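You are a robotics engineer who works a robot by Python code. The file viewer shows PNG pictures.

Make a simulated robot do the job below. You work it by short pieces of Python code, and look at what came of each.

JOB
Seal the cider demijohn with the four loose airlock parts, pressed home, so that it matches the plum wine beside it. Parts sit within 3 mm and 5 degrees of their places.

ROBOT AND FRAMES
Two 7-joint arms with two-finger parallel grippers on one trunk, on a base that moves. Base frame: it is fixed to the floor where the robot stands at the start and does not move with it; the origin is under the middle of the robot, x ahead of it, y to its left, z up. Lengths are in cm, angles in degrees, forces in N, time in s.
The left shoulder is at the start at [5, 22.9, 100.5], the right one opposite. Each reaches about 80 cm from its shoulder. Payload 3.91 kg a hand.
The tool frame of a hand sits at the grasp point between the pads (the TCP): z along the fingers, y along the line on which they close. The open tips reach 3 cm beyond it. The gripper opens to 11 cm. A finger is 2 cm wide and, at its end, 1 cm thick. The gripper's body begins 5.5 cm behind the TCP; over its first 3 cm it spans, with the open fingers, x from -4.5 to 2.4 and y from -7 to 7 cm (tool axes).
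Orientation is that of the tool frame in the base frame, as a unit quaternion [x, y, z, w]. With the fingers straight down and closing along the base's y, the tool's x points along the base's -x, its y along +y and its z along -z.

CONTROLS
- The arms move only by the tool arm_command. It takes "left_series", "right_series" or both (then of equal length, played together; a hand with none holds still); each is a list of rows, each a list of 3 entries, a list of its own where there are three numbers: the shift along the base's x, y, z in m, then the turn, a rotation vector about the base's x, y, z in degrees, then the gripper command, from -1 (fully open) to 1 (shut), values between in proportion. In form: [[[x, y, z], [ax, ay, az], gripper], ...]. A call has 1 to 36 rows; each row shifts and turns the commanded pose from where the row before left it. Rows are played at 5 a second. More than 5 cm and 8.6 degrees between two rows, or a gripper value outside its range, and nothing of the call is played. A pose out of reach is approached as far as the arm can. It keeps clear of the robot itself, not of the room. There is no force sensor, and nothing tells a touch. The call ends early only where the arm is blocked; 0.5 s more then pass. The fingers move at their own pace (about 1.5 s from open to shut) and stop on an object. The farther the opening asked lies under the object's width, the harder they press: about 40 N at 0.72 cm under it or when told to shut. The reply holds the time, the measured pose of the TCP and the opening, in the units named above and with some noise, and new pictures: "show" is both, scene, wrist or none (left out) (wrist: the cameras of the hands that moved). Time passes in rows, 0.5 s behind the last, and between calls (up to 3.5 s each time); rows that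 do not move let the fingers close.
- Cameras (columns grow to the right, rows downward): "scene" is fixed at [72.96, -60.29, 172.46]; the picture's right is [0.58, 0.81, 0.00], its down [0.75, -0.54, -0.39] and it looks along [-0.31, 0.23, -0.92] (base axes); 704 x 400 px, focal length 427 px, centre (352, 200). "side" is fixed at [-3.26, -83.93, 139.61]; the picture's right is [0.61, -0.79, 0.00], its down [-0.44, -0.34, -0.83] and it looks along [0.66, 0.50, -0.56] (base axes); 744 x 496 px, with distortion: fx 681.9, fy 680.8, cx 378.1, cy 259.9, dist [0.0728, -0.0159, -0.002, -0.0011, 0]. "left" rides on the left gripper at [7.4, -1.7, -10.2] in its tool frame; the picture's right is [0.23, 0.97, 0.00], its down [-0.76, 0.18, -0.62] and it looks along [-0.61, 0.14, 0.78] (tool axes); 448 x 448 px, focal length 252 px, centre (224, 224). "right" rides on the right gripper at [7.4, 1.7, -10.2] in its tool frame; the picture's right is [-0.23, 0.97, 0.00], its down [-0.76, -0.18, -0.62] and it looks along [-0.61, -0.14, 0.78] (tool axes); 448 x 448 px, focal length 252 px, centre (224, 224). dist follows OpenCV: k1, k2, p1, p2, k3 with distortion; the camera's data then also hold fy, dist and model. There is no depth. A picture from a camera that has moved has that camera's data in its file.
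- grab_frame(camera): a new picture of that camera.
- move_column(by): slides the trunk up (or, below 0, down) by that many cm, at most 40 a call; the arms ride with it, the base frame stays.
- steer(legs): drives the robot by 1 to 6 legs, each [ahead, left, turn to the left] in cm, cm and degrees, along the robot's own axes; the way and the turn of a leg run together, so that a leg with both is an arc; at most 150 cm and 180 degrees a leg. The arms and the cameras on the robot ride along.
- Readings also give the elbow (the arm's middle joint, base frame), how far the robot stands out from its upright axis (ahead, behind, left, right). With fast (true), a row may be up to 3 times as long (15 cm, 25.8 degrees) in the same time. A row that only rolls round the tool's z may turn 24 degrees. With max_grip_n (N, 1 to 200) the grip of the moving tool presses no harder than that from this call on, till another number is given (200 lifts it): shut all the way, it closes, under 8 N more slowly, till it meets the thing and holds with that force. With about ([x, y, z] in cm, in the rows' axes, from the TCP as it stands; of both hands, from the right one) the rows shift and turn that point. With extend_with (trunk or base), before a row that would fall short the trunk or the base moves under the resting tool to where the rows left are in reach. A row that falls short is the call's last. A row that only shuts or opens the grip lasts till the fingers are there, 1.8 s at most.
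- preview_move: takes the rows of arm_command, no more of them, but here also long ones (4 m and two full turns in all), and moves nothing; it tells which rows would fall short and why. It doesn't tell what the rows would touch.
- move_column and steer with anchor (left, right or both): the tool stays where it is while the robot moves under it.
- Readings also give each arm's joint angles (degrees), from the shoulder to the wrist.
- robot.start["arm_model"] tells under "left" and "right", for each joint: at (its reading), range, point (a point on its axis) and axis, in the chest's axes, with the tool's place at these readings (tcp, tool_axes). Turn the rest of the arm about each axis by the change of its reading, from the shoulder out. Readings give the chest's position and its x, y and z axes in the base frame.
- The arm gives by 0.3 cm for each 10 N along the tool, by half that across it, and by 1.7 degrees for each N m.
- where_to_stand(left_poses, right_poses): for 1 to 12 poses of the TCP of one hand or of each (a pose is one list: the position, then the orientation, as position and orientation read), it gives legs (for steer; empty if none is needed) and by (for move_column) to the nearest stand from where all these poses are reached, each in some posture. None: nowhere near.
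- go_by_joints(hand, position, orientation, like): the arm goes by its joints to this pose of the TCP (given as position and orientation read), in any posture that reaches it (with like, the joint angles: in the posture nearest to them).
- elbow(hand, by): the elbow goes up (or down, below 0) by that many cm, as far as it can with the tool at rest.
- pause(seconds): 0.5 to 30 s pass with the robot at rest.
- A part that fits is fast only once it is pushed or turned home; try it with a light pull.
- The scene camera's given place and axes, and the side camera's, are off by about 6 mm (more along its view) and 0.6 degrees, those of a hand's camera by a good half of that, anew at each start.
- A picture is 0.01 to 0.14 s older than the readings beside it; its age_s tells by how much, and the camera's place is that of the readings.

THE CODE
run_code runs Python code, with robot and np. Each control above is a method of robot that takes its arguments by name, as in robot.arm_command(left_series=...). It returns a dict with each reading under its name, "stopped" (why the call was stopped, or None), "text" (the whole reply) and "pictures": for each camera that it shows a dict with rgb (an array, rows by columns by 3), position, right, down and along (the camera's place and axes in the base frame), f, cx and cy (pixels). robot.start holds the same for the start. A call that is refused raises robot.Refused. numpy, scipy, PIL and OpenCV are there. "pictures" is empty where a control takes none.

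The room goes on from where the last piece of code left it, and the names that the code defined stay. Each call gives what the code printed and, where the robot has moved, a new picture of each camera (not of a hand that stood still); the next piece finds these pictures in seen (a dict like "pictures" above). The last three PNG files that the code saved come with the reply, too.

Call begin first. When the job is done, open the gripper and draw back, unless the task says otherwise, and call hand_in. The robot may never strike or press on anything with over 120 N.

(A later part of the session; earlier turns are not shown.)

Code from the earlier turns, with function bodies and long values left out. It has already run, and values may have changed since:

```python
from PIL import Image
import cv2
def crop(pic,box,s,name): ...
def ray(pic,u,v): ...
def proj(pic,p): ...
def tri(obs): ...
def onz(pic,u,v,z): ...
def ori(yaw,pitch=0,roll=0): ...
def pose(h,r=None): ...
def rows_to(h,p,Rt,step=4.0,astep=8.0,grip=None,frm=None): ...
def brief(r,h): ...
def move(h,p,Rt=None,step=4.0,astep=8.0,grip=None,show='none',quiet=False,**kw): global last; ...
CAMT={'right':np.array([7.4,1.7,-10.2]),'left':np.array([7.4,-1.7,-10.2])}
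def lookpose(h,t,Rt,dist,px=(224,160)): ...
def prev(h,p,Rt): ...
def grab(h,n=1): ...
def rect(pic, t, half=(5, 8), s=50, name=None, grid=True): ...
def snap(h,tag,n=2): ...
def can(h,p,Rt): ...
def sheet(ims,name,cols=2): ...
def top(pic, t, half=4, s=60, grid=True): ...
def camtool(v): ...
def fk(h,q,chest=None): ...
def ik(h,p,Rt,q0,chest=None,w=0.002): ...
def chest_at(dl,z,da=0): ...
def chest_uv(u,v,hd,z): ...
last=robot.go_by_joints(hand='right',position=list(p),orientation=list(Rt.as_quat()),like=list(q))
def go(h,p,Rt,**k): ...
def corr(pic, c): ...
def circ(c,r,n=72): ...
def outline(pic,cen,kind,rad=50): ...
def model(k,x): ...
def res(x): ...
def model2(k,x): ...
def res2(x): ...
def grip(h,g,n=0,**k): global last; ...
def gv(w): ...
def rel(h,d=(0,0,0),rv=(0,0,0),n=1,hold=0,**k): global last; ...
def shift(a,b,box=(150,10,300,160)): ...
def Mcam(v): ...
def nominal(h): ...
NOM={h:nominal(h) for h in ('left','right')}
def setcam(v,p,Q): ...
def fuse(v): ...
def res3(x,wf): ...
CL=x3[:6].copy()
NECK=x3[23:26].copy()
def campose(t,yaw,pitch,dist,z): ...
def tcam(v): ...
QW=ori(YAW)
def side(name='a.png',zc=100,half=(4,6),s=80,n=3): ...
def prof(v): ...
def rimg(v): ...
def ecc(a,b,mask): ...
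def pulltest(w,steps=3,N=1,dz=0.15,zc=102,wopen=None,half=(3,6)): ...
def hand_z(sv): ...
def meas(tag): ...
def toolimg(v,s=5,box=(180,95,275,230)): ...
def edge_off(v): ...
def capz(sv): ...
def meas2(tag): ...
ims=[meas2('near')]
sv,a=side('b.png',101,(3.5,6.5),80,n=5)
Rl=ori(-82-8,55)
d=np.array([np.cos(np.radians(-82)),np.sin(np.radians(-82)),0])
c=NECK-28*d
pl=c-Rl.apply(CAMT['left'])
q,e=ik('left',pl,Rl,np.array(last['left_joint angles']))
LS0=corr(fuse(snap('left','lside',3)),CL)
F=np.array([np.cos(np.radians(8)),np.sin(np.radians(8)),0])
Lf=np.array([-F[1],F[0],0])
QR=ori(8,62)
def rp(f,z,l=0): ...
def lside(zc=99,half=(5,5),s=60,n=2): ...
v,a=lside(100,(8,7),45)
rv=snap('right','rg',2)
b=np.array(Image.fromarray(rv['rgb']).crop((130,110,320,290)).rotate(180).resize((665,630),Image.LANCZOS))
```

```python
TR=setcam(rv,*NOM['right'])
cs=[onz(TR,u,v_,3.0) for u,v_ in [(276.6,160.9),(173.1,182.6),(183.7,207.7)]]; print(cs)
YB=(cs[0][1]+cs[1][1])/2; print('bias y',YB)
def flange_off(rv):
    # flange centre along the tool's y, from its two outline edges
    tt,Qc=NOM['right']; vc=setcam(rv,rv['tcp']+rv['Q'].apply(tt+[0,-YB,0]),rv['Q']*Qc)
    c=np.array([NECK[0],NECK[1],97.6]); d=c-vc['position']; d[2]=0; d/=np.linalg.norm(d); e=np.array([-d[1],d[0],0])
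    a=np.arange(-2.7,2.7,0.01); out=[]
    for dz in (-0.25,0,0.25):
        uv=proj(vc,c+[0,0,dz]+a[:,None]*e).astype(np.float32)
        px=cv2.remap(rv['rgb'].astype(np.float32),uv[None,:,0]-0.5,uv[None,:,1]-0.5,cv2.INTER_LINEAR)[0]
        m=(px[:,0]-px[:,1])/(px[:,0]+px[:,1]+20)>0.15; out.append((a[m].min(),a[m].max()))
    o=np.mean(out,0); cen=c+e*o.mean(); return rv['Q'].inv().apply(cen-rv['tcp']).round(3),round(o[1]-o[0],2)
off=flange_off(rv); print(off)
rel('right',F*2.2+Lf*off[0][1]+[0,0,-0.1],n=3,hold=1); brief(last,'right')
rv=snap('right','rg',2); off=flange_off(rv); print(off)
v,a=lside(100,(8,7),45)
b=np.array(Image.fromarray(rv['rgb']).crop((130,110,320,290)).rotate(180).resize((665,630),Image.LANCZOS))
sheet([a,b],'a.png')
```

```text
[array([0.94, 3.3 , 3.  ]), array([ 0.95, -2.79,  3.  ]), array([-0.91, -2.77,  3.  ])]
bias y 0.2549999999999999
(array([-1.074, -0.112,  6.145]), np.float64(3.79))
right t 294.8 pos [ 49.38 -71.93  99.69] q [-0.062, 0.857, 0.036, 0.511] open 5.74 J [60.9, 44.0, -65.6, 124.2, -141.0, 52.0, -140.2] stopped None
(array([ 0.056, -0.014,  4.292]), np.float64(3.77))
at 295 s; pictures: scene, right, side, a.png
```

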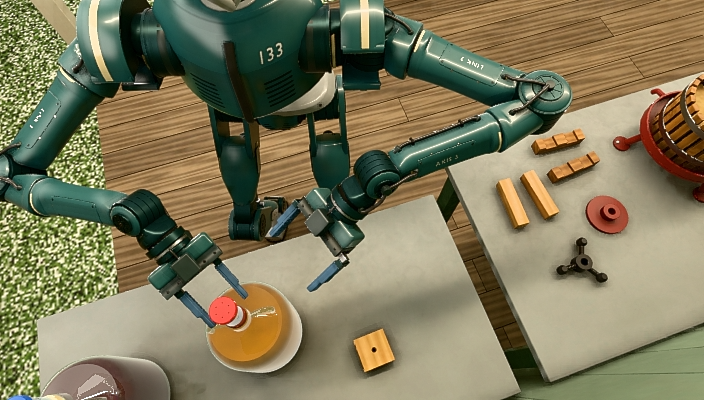

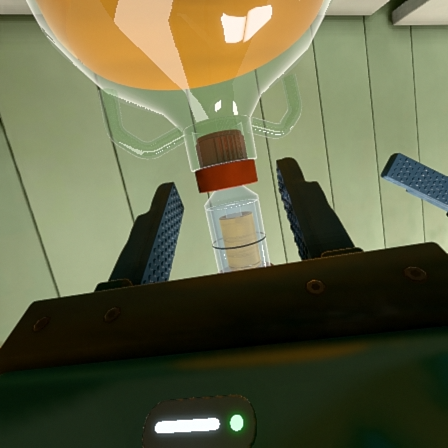

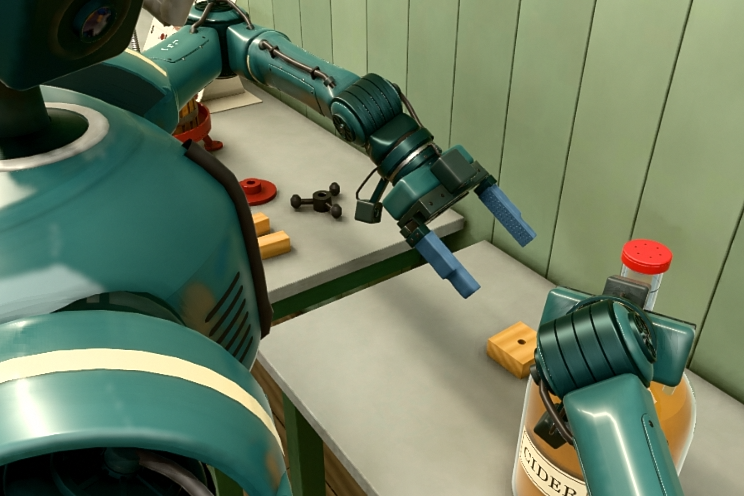

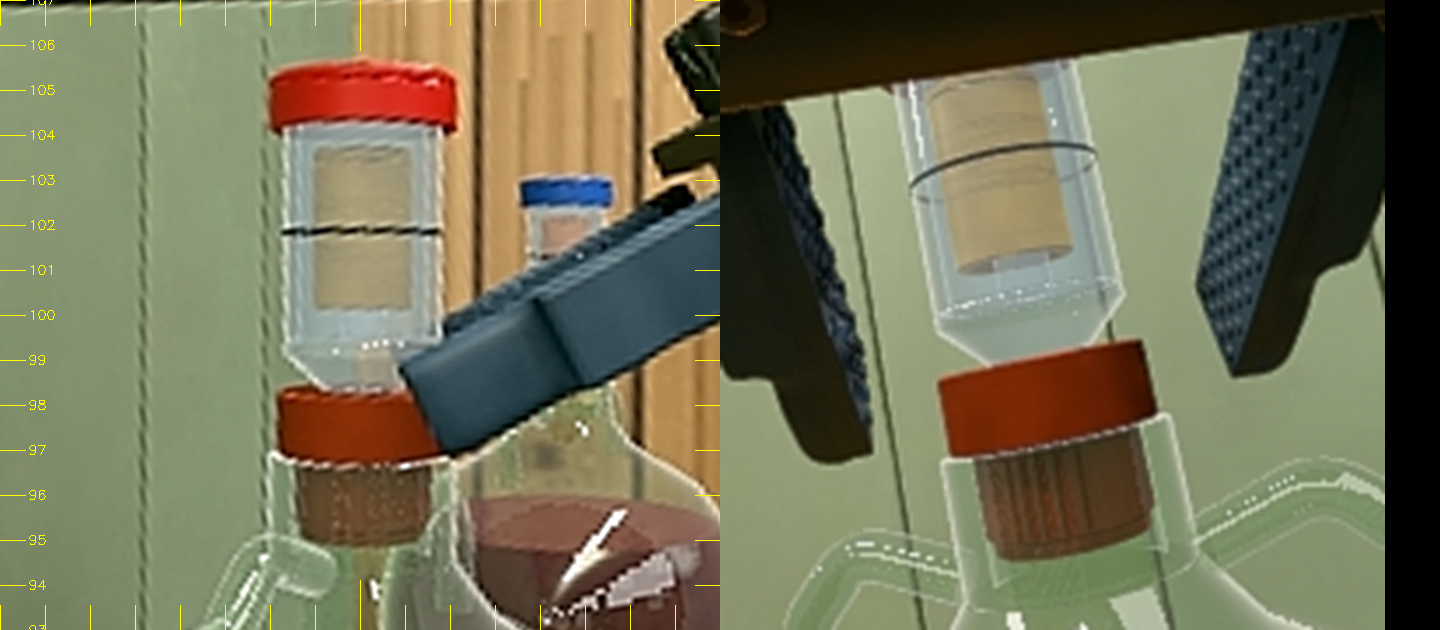

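```python
rel('right',F*2.1+[0,0,-0.12],n=4,hold=1); brief(last,'right')
grip('right',gv(4.7))
rv=snap('right','rg',2); off=flange_off(rv); print(off)
v,a=lside(100,(8,7),45)
b=np.array(Image.fromarray(rv['rgb']).crop((130,110,320,290)).rotate(180).resize((665,630),Image.LANCZOS))
sheet([a,b],'a.png')
```

```text
right t 296.2 pos [ 51.54 -71.73  99.45] q [-0.062, 0.856, 0.037, 0.512] open 5.74 J [61.9, 40.3, -66.3, 119.9, -141.2, 51.7, -141.1] stopped None
right opening 4.66 None
(array([0.907, 0.043, 2.27 ]), np.float64(3.75))
at 297 s; pictures: scene, right, side, a.png
```

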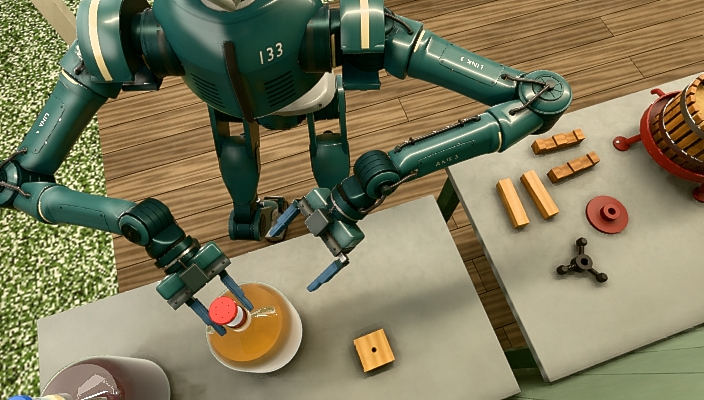

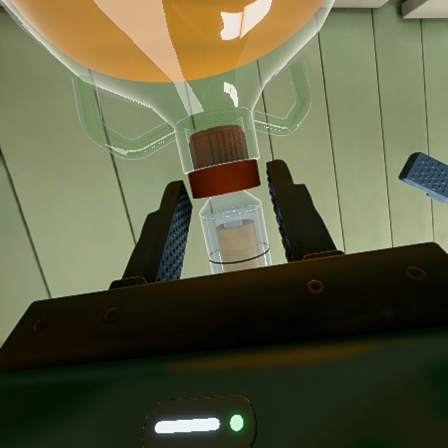

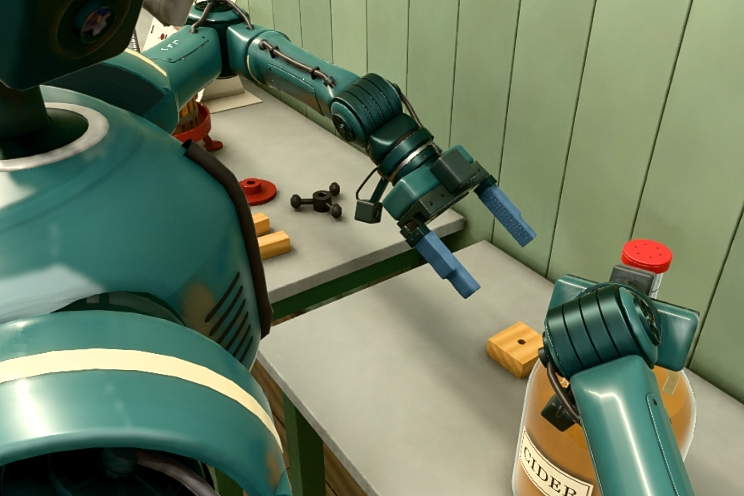

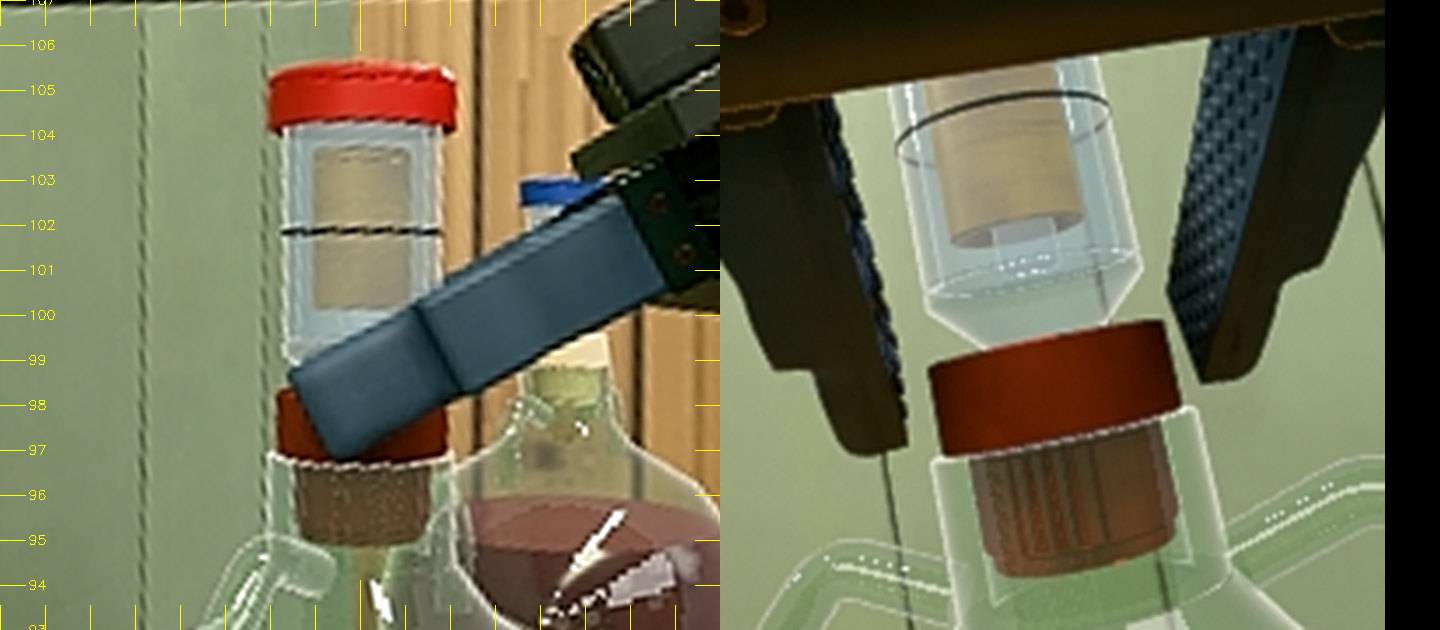

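```python
def lprof(v):
    im=rect(v,(NECK[0],NECK[1],103),(3,7),50,grid=False).astype(float); z=110-np.arange(im.shape[0])/50
    col=im.mean(2)[:,80:225].mean(1); m=(z>101.3)&(z<102.9); w=np.clip(np.median(col[m])-col-15,0,None)*m
    red=(im[...,0]-im[...,1]); m2=(z>104.5)&(z<105.0); pr=red[m2].mean(0); xs=np.where(pr>0.5*pr.max())[0]
    return 'line %.2f capx %.2f'%((w@z)/w.sum(),(xs.min()+xs.max())/2/50-3)
def meas3(tag):
    v,a=lside(100,(3.5,6.5),40); print(tag,last['right_position'],last['right_orientation'],last['right_opening'],lprof(v)); return a
rel('right',Lf*0.03,n=1,hold=1); ims=[meas3('open')]
grip('right',gv(4.2))
grip('right',1.0,n=3,max_grip_n=30); ims.append(meas3('gripped'))
for i in range(3):
    rel('right',F*-0.028+[0,0,0.1],n=2,hold=3); ims.append(meas3('pull %.1f'%(0.1*(i+1))))
rel('right',F*0.084+[0,0,-0.3],n=3,hold=2); ims.append(meas3('back'))
sheet(ims,'a.png',6)
```

```text
open [51.43, -71.57, 99.5] [-0.057, 0.856, 0.034, 0.512] 4.66 line 101.87 capx 0.10
right opening 4.23 None
right opening 3.62 None
gripped [51.44, -71.59, 99.51] [-0.057, 0.856, 0.034, 0.512] 3.62 line 101.88 capx 0.10
pull 0.1 [51.56, -71.52, 99.52] [-0.058, 0.856, 0.034, 0.512] 3.62 line 101.97 capx 0.08
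pull 0.2 [51.47, -71.56, 99.64] [-0.058, 0.856, 0.034, 0.512] 3.62 line 102.07 capx 0.08
pull 0.3 [51.47, -71.57, 99.77] [-0.058, 0.856, 0.034, 0.512] 3.62 line 102.16 capx 0.08
back [51.57, -71.6, 99.43] [-0.058, 0.856, 0.034, 0.512] 3.62 line 101.90 capx 0.05
at 304 s; pictures: scene, right, side, a.png
```

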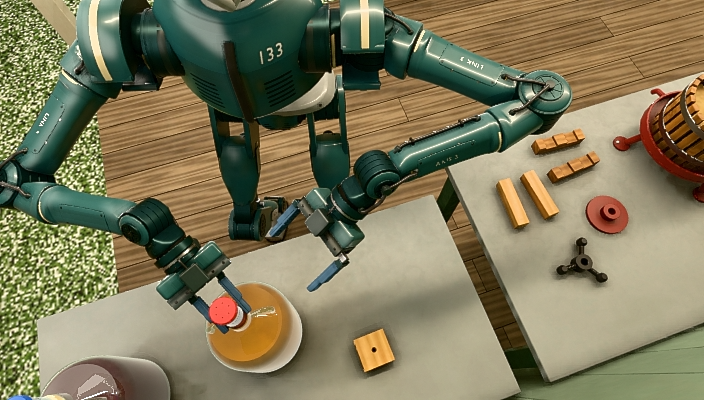

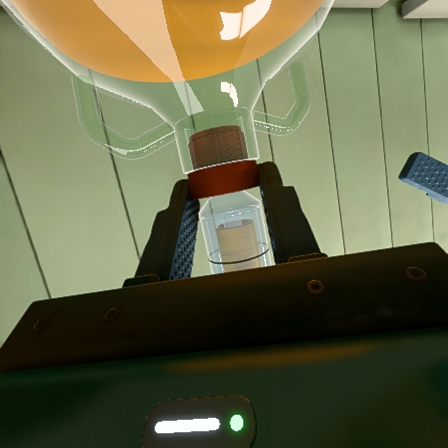

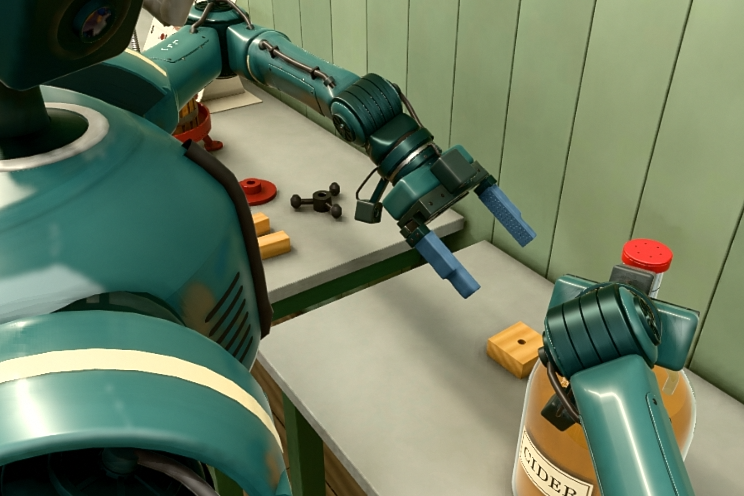

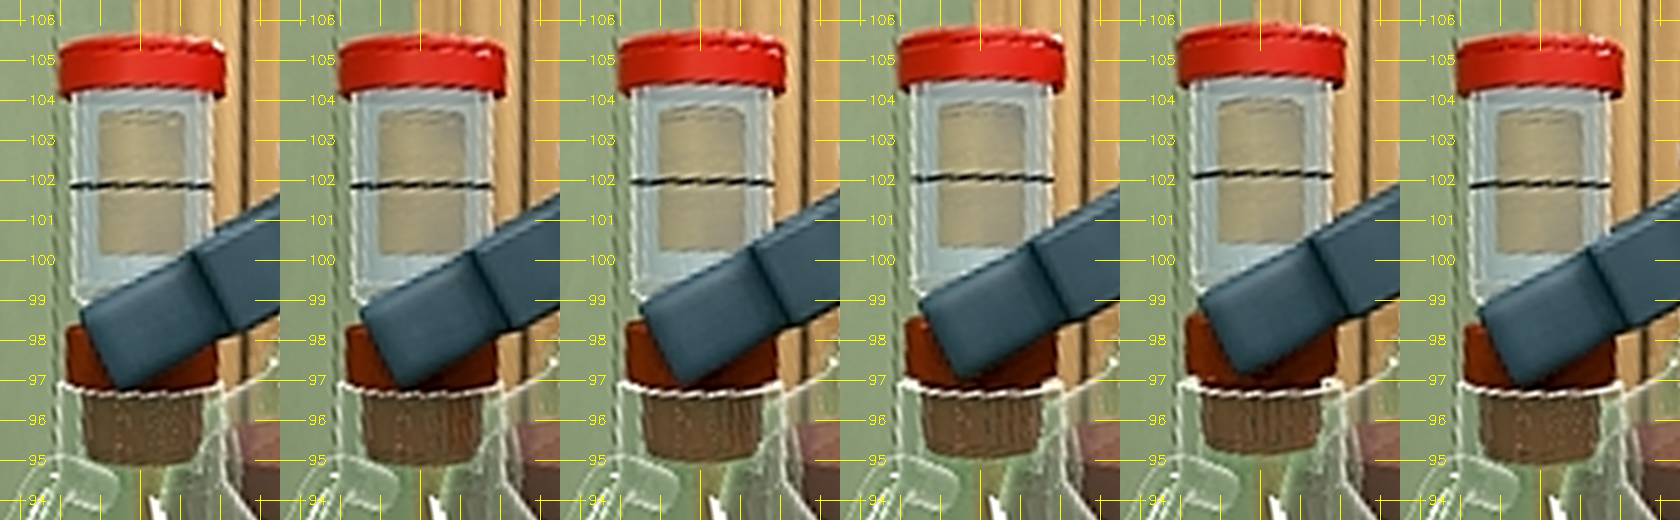

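```python
grip('right',1.0,n=1,max_grip_n=45)
rel('right',F*0.2+[0,0,-0.85],n=7,hold=5); ims=[meas3('press')]
rel('right',F*-0.2+[0,0,0.83],n=7,hold=5); ims.append(meas3('neutral'))
for i in range(2):
    rel('right',F*-0.025+[0,0,0.1],n=2,hold=5); ims.append(meas3('pull %.1f'%(0.1*(i+1))))
sheet(ims,'a.png',6)
```

```text
right opening 3.62 None
press [51.52, -71.6, 99.39] [-0.058, 0.853, 0.033, 0.517] 3.65 line 101.81 capx -0.06
neutral [51.54, -71.6, 99.4] [-0.059, 0.855, 0.034, 0.514] 3.62 line 101.87 capx 0.06
pull 0.1 [51.54, -71.6, 99.41] [-0.059, 0.856, 0.034, 0.513] 3.62 line 101.88 capx 0.06
pull 0.2 [51.55, -71.6, 99.42] [-0.059, 0.857, 0.035, 0.511] 3.62 line 101.89 capx 0.08
at 312 s; pictures: scene, side, a.png
```

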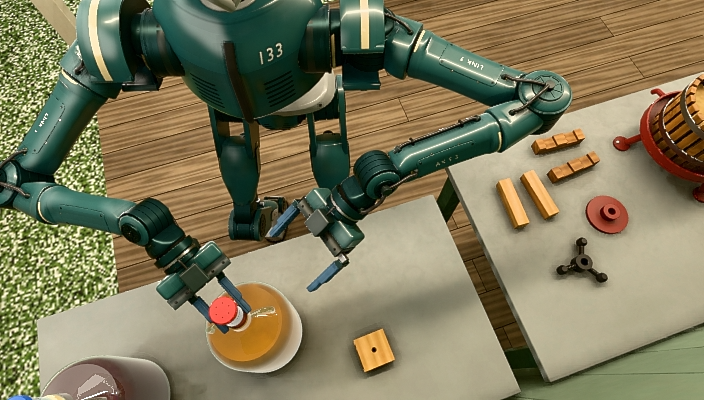

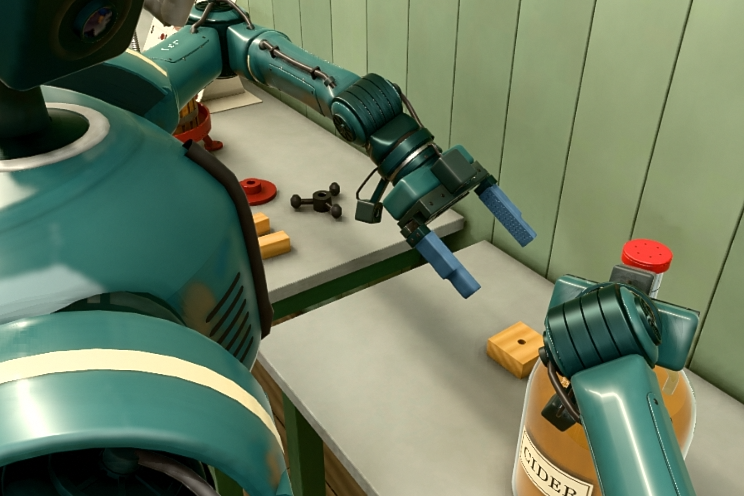

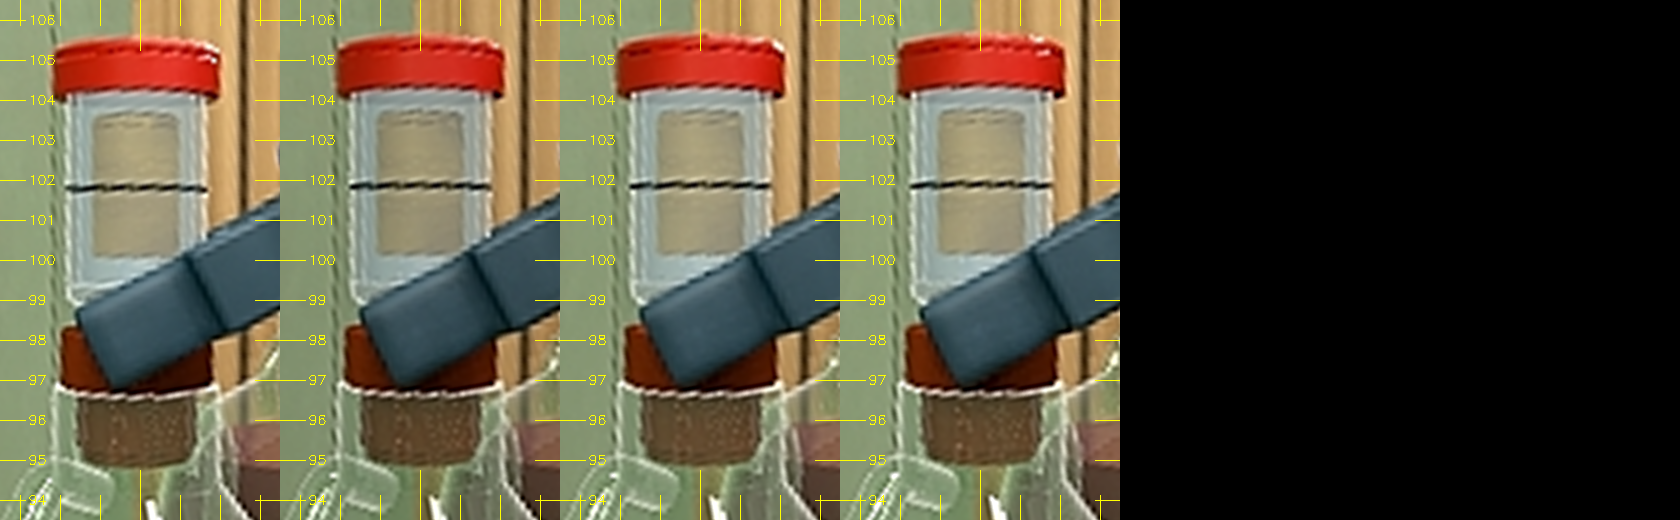

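```python
rel('right',F*0.05+[0,0,-0.2],n=2,hold=3); ims=[meas3('neutral')]
grip('right',gv(4.7),n=2); ims.append(meas3('open'))
rv=snap('right','rg',2); off=flange_off(rv); print(off)
grip('right',gv(4.2))
grip('right',1.0,n=3,max_grip_n=30); ims.append(meas3('gripped'))
for i in range(2):
    rel('right',F*-0.028+[0,0,0.1],n=2,hold=5); ims.append(meas3('pull %.1f'%(0.1*(i+1))))
sheet(ims,'a.png',6)
```

```text
neutral [51.55, -71.6, 99.42] [-0.059, 0.857, 0.035, 0.511] 3.62 line 101.90 capx 0.07
right opening 4.74 None
open [51.62, -71.65, 99.4] [-0.06, 0.855, 0.032, 0.514] 4.74 line 101.89 capx 0.07
(array([0.887, 0.082, 2.164]), np.float64(3.73))
right opening 4.23 None
right opening 3.65 None
gripped [51.61, -71.59, 99.39] [-0.06, 0.855, 0.032, 0.515] 3.65 line 101.89 capx 0.08
pull 0.1 [51.61, -71.59, 99.4] [-0.061, 0.855, 0.033, 0.514] 3.65 line 101.89 capx 0.08
pull 0.2 [51.61, -71.59, 99.4] [-0.061, 0.855, 0.033, 0.514] 3.65 line 101.92 capx 0.08
at 320 s; pictures: scene, side, a.png
```

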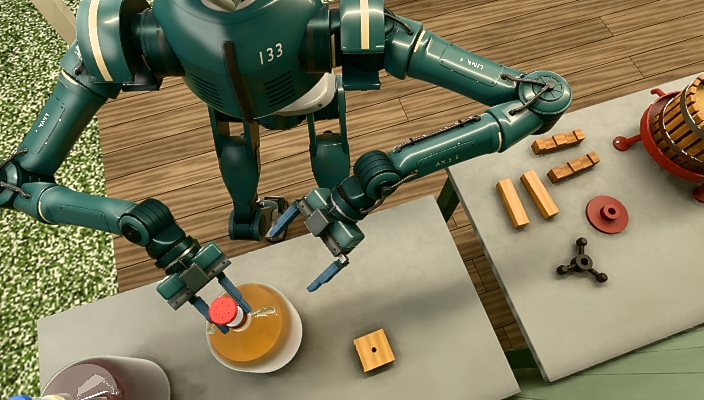

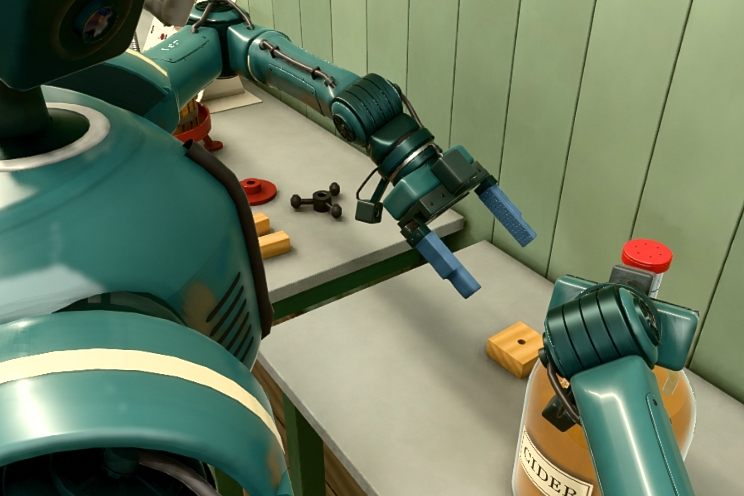

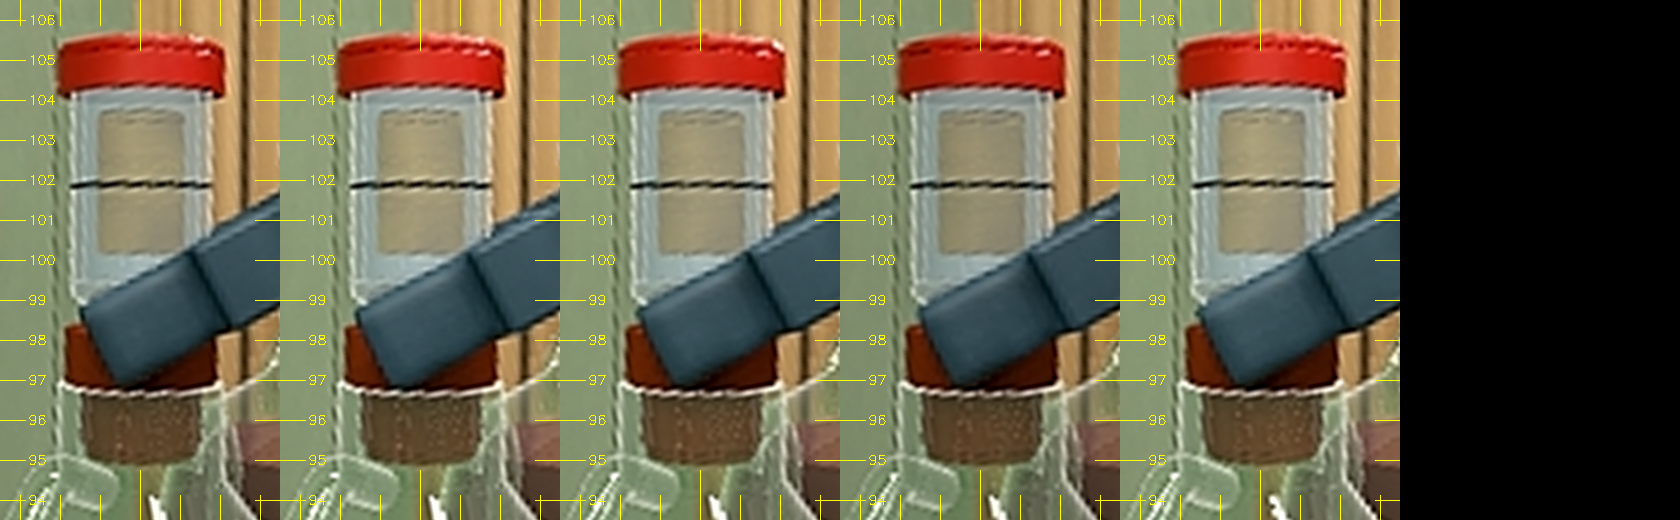

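```python
def centre():
    for i in range(4):
        rv=snap('right','rg',2); off=flange_off(rv); print('  offset',off[0])
        if abs(off[0][1]-0.015)<0.025: break
        rel('right',Lf*(off[0][1]-0.015),n=1,hold=2)
    return off
rel('right',F*0.056+[0,0,-0.2],n=2,hold=3); meas3('neutral')
grip('right',gv(4.7),n=2)
centre(); ims=[meas3('open')]
grip('right',gv(4.2))
grip('right',1.0,n=3,max_grip_n=30); ims.append(meas3('gripped'))
for i in range(3):
    rel('right',F*-0.028+[0,0,0.1],n=2,hold=5); ims.append(meas3('pull %.1f'%(0.1*(i+1))))
sheet(ims,'a.png',6)
```

```text
neutral [51.61, -71.59, 99.4] [-0.06, 0.855, 0.032, 0.514] 3.65 line 101.90 capx 0.06
right opening 4.66 None
  offset [0.887 0.013 2.165]
open [51.61, -71.59, 99.4] [-0.06, 0.855, 0.032, 0.514] 4.66 line 101.89 capx 0.07
right opening 4.25 None
right opening 3.6 None
gripped [51.61, -71.59, 99.39] [-0.06, 0.855, 0.032, 0.514] 3.6 line 101.89 capx 0.08
pull 0.1 [51.62, -71.59, 99.4] [-0.062, 0.856, 0.034, 0.513] 3.6 line 101.90 capx 0.08
pull 0.2 [51.53, -71.47, 99.67] [-0.06, 0.855, 0.031, 0.515] 3.6 line 102.15 capx 0.06
pull 0.3 [51.53, -71.47, 99.67] [-0.061, 0.855, 0.031, 0.515] 3.6 line 102.15 capx 0.05
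at 329 s; pictures: scene, side, a.png
```

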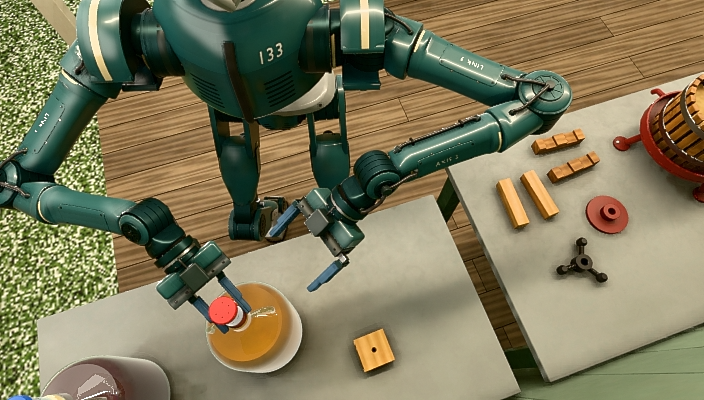

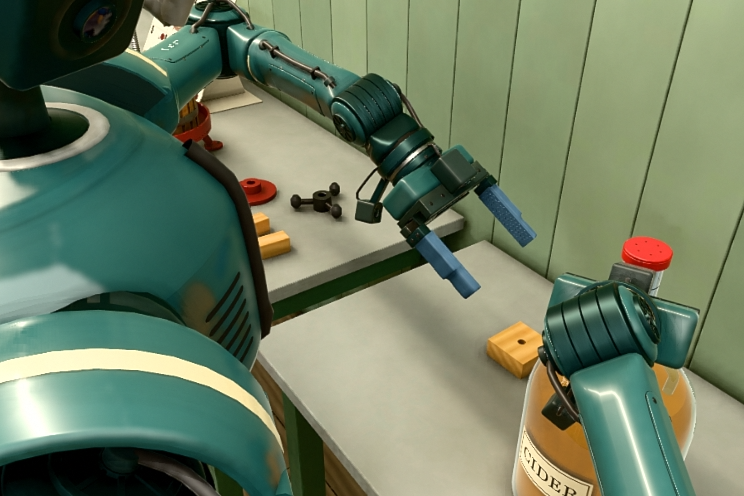

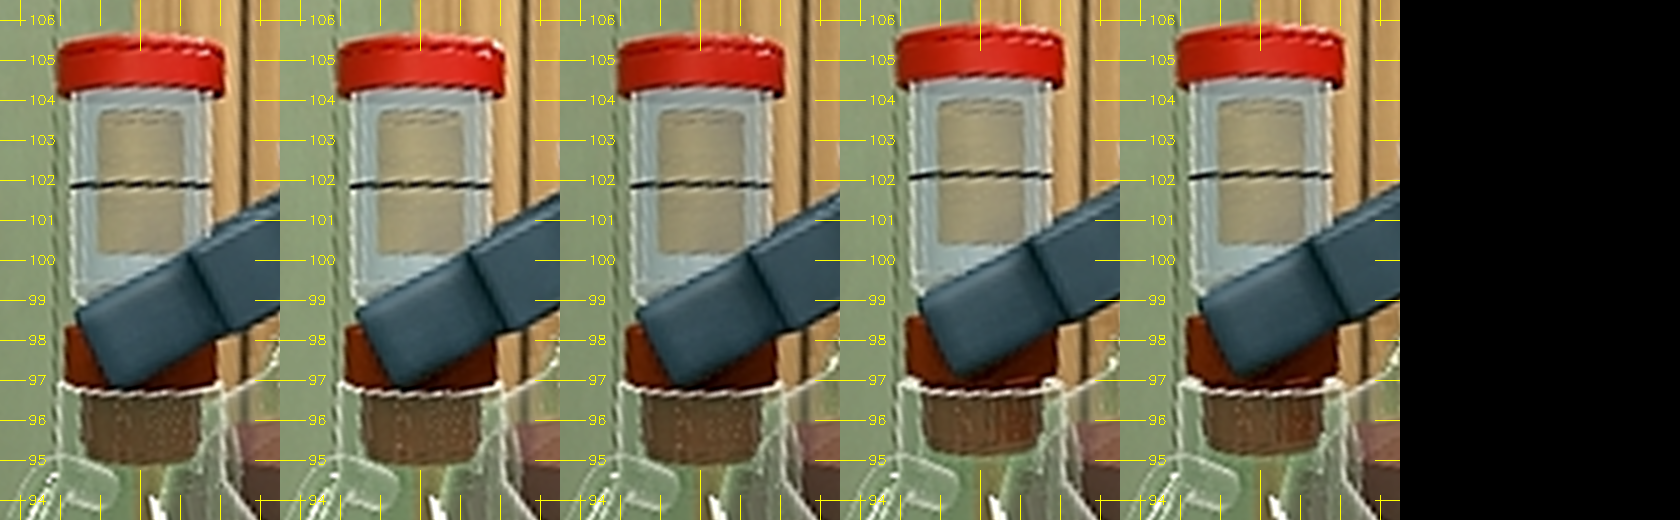

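```python
rel('right',F*0.084+[0,0,-0.3],n=3,hold=2); meas3('seat')
grip('right',1.0,n=1,max_grip_n=45)
rel('right',F*0.15+[0,0,-0.85],n=7,hold=5); meas3('press')
rel('right',F*-0.15+[0,0,0.7],n=7,hold=2); meas3('light press')
grip('right',gv(5.0),n=2); ims=[meas3('open')]
rel('right',(0,0,3.3),n=4,hold=2)
def body_off(rv,z=101.0):
    tt,Qc=NOM['right']; vc=setcam(rv,rv['tcp']+rv['Q'].apply(tt+[0,-YB,0]),rv['Q']*Qc); return vc
rv=snap('right','rg',2); print(flange_off(rv))
ims.append(meas3('up'))
sheet(ims,'a.png',6)
```

```text
seat [51.56, -71.59, 99.42] [-0.06, 0.855, 0.032, 0.514] 3.6 line 101.90 capx 0.03
right opening 3.63 None
press [51.55, -71.59, 99.39] [-0.061, 0.852, 0.033, 0.518] 3.63 line 101.82 capx -0.01
light press [51.57, -71.58, 99.43] [-0.062, 0.855, 0.032, 0.514] 3.63 line 101.86 capx -0.01
right opening 5.04 None
open [51.48, -71.6, 99.38] [-0.061, 0.856, 0.032, 0.513] 5.04 line 101.86 capx 0.08
(array([3.783, 0.032, 3.747]), np.float64(3.83))
up [51.57, -71.48, 102.7] [-0.061, 0.855, 0.031, 0.514] 5.04 line 101.39 capx 0.04
at 338 s; pictures: scene, right, side, a.png
```

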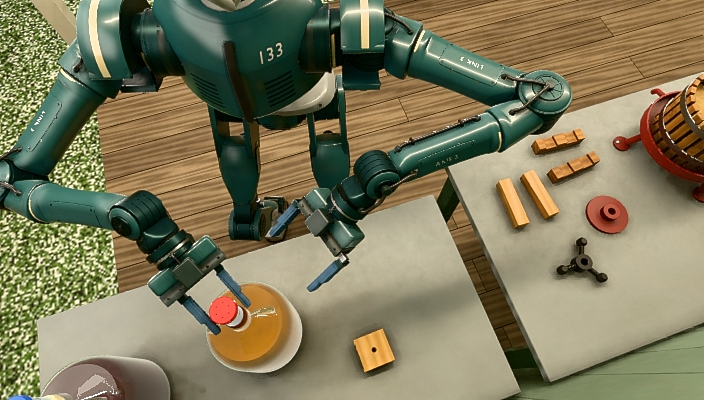

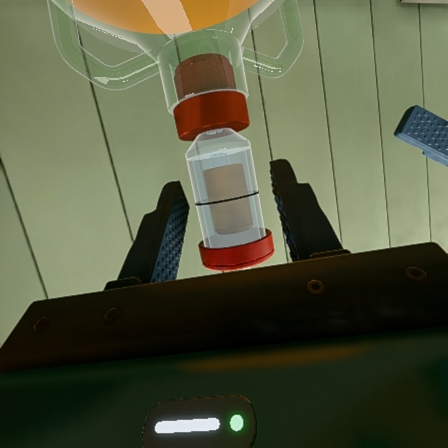

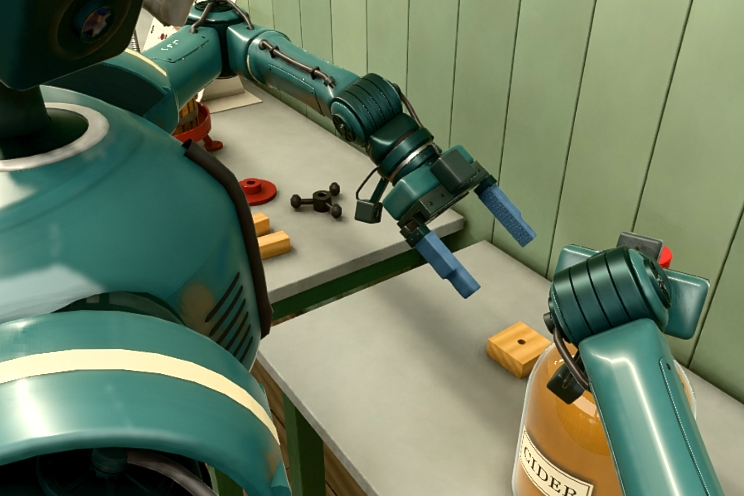

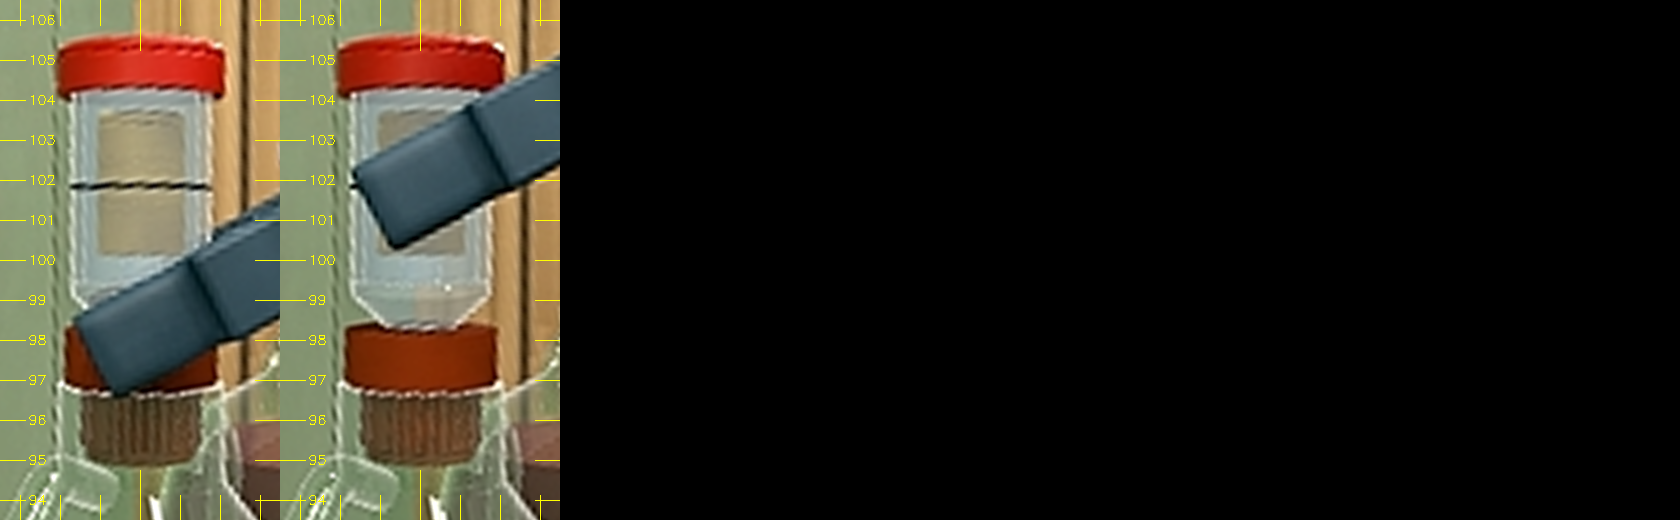

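```python
def lprof2(v):
    im=rect(v,(NECK[0],NECK[1],101),(3,7),100,grid=False).astype(float); z=108-np.arange(im.shape[0])/100
    red=im[...,0]-im[...,1]; col=red[:,200:400].mean(1); m=(z>103.5)&(z<107); w=np.clip(col-40,0,100)*m
    cap=(w@z)/w.sum(); m=(z>94.3)&(z<95.8); c2=col[m]; k=np.clip((c2-c2.min())/(c2.max()-c2.min()),0,1); plug=95.8-k.sum()/100
    blue=(im[...,2]-im[...,0]>8)&(im.mean(2)<125); zz=z[np.where(blue[:,200:330].sum(1)>4)[0]]
    return 'cap %.2f plug %.2f finger %.2f'%(cap,plug,zz[zz>96].min())
def meas4(tag):
    v,a=lside(100,(3.5,6.5),40); print(tag,last['right_position'],last['right_opening'],lprof2(v)); return a
def bodytest(N=1,steps=4,dz=0.12):
    grip('right',gv(3.95)); ims=[meas4('near')]
    grip('right',1.0,n=3,max_grip_n=N); ims.append(meas4('gripped'))
    for i in range(steps):
        rel('right',(0,0,dz),n=2,hold=2); ims.append(meas4('pull %.2f'%(dz*(i+1))))
    rel('right',(0,0,-dz*steps),n=4,hold=1); meas4('back')
    grip('right',gv(5.0),max_grip_n=45); meas4('open')
    sheet(ims,'a.png',6)
rel('right',(0,0,-0.3),n=1,hold=1)
bodytest()
```

```text
right opening 3.91 None
near [51.65, -71.57, 102.33] 3.91 cap 105.00 plug 94.98 finger 99.95
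right opening 3.44 None
gripped [51.65, -71.58, 102.33] 3.44 cap 105.00 plug 94.94 finger 99.93
pull 0.12 [51.58, -71.49, 102.47] 3.44 cap 105.07 plug 95.02 finger 100.02
pull 0.24 [51.49, -71.63, 102.54] 3.44 cap 105.19 plug 95.10 finger 100.14
pull 0.36 [51.57, -71.53, 102.63] 3.44 cap 105.29 plug 95.15 finger 100.24
pull 0.48 [51.73, -71.56, 102.84] 3.44 cap 105.54 plug 95.33 finger 100.49
back [51.58, -71.66, 102.49] 3.44 cap 105.03 plug 94.97 finger 99.96
right opening 5.05 None
open [51.59, -71.66, 102.49] 5.05 cap 105.00 plug 94.94 finger 99.95
at 346 s; pictures: scene, side, a.png
```

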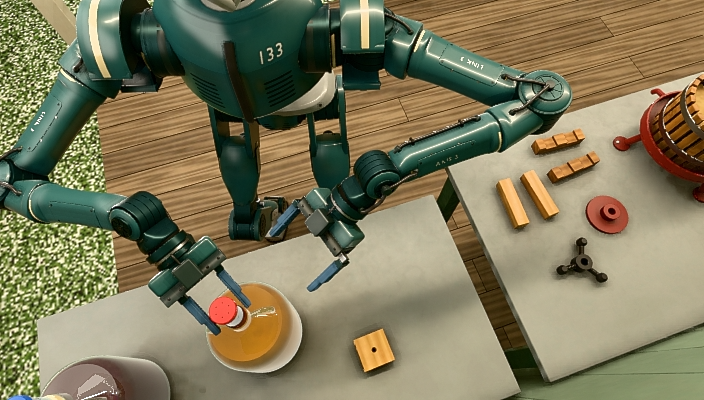

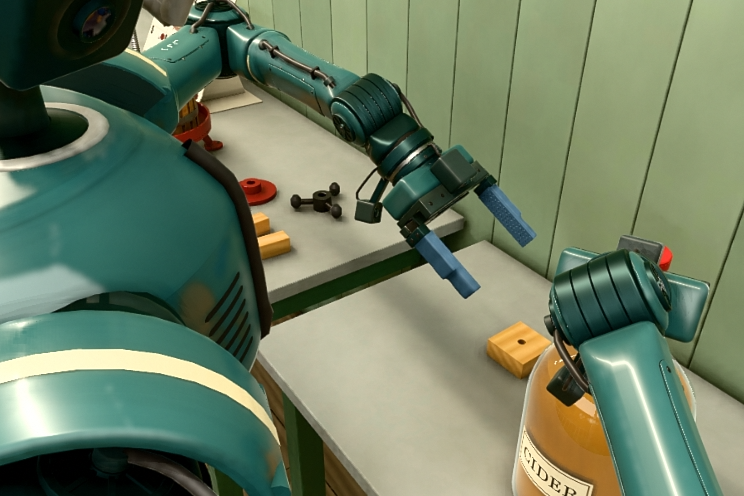

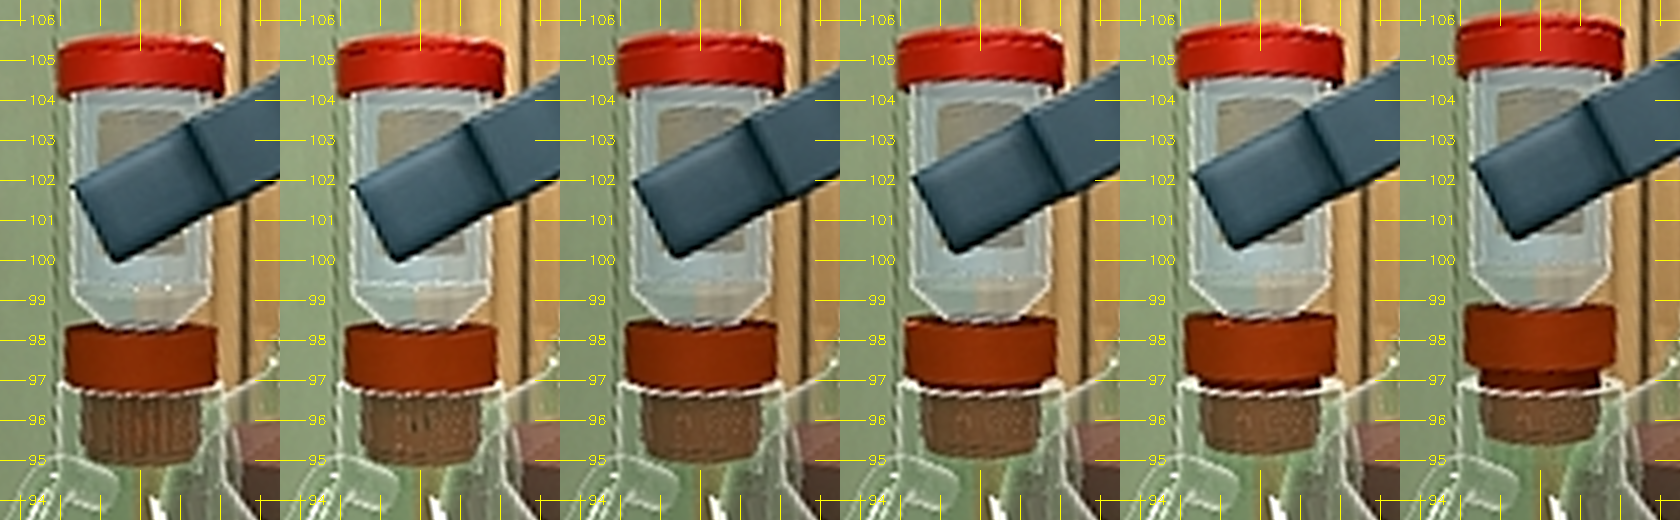

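```python
rel('right',(0,0,-2.75),n=4,hold=2)
centre(); ims=[meas4('open')]
grip('right',gv(4.2))
grip('right',1.0,n=3,max_grip_n=200); ims.append(meas4('gripped'))
rel('right',F*0.07+[0,0,-0.7],n=5,hold=2); ims.append(meas4('press .7'))
rel('right',F*0.055+[0,0,-0.55],n=5,hold=7); ims.append(meas4('press 1.25')); print(last['right_orientation'],last['stopped'])
rel('right',F*-0.11+[0,0,1.1],n=8,hold=2); ims.append(meas4('light'))
grip('right',gv(5.0),n=2); ims.append(meas4('open'))
sheet(ims,'a.png',6)
```

```text
offset [ 1.039 -0.012  2.408]
  offset [ 1.061 -0.006  2.41 ]
open [51.49, -71.6, 99.68] 5.05 cap 104.98 plug 94.91 finger 97.04
right opening 4.12 None
right opening 3.63 None
gripped [51.47, -71.65, 99.63] 3.63 cap 105.02 plug 94.98 finger 97.09
press .7 [51.45, -71.63, 99.57] 3.63 cap 104.95 plug 94.92 finger 97.02
press 1.25 [51.44, -71.63, 99.55] 3.63 cap 104.90 plug 94.85 finger 96.97
[-0.062, 0.849, 0.033, 0.524] None
light [51.47, -71.62, 99.58] 3.62 cap 104.97 plug 94.91 finger 96.94
right opening 5.0 None
open [51.59, -71.47, 99.44] 5.0 cap 104.98 plug 94.91 finger 96.77
at 357 s; pictures: scene, right, side, a.png
```

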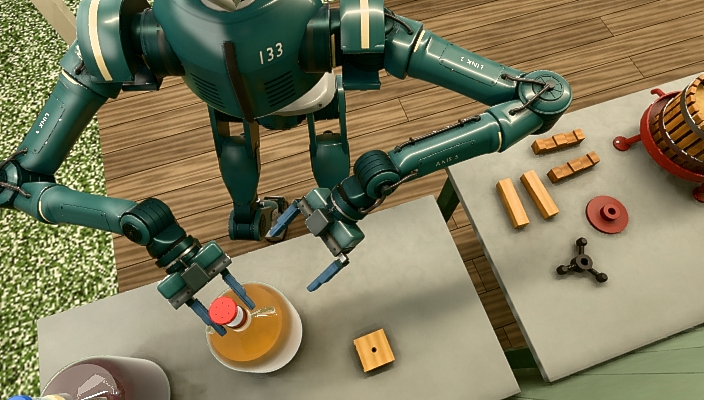

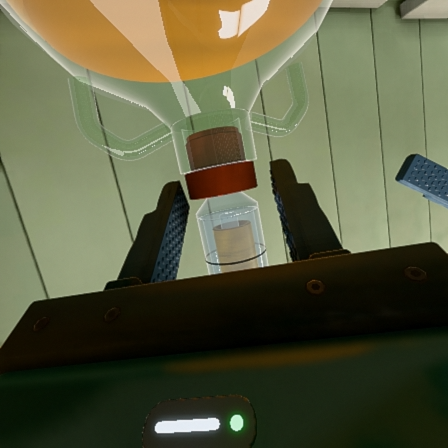

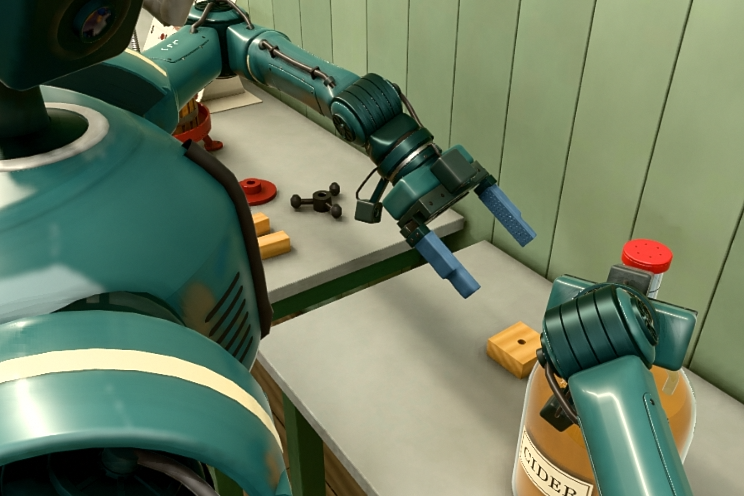

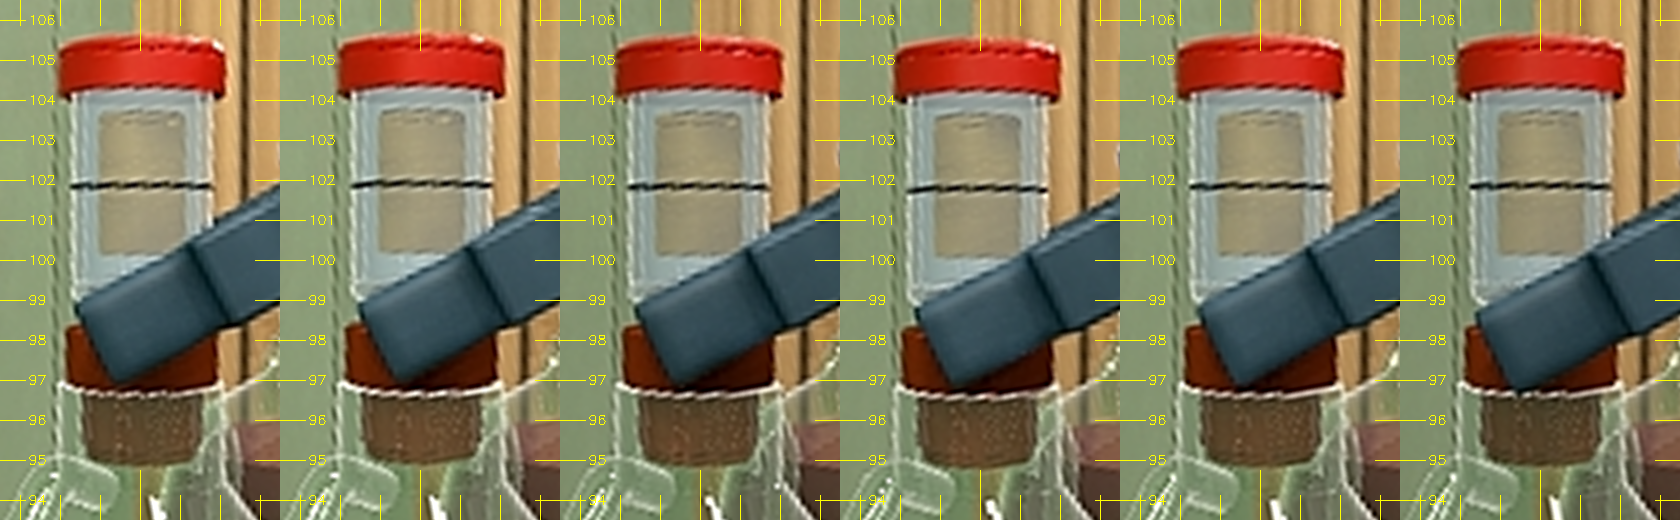

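```python
rel('right',(0,0,2.95),n=4,hold=2)
centre()
bodytest(steps=3)
```

```text
offset [ 3.505 -0.143  3.582]
  offset [3.393 0.001 3.751]
right opening 3.95 None
near [51.39, -71.49, 102.37] 3.95 cap 105.00 plug 94.93 finger 100.11
right opening 3.43 None
gripped [51.39, -71.5, 102.38] 3.43 cap 105.00 plug 94.93 finger 100.04
pull 0.12 [51.4, -71.52, 102.38] 3.48 cap 104.99 plug 94.96 finger 100.05
pull 0.24 [51.59, -71.68, 102.71] 3.47 cap 105.25 plug 95.15 finger 100.31
pull 0.36 [51.55, -71.73, 102.8] 3.5 cap 105.33 plug 95.19 finger 100.44
back [51.62, -71.62, 102.51] 3.5 cap 105.00 plug 94.96 finger 100.05
right opening 4.96 None
open [51.56, -71.93, 102.38] 4.96 cap 104.99 plug 94.93 finger 100.03
at 366 s; pictures: scene, right, side, a.png
```

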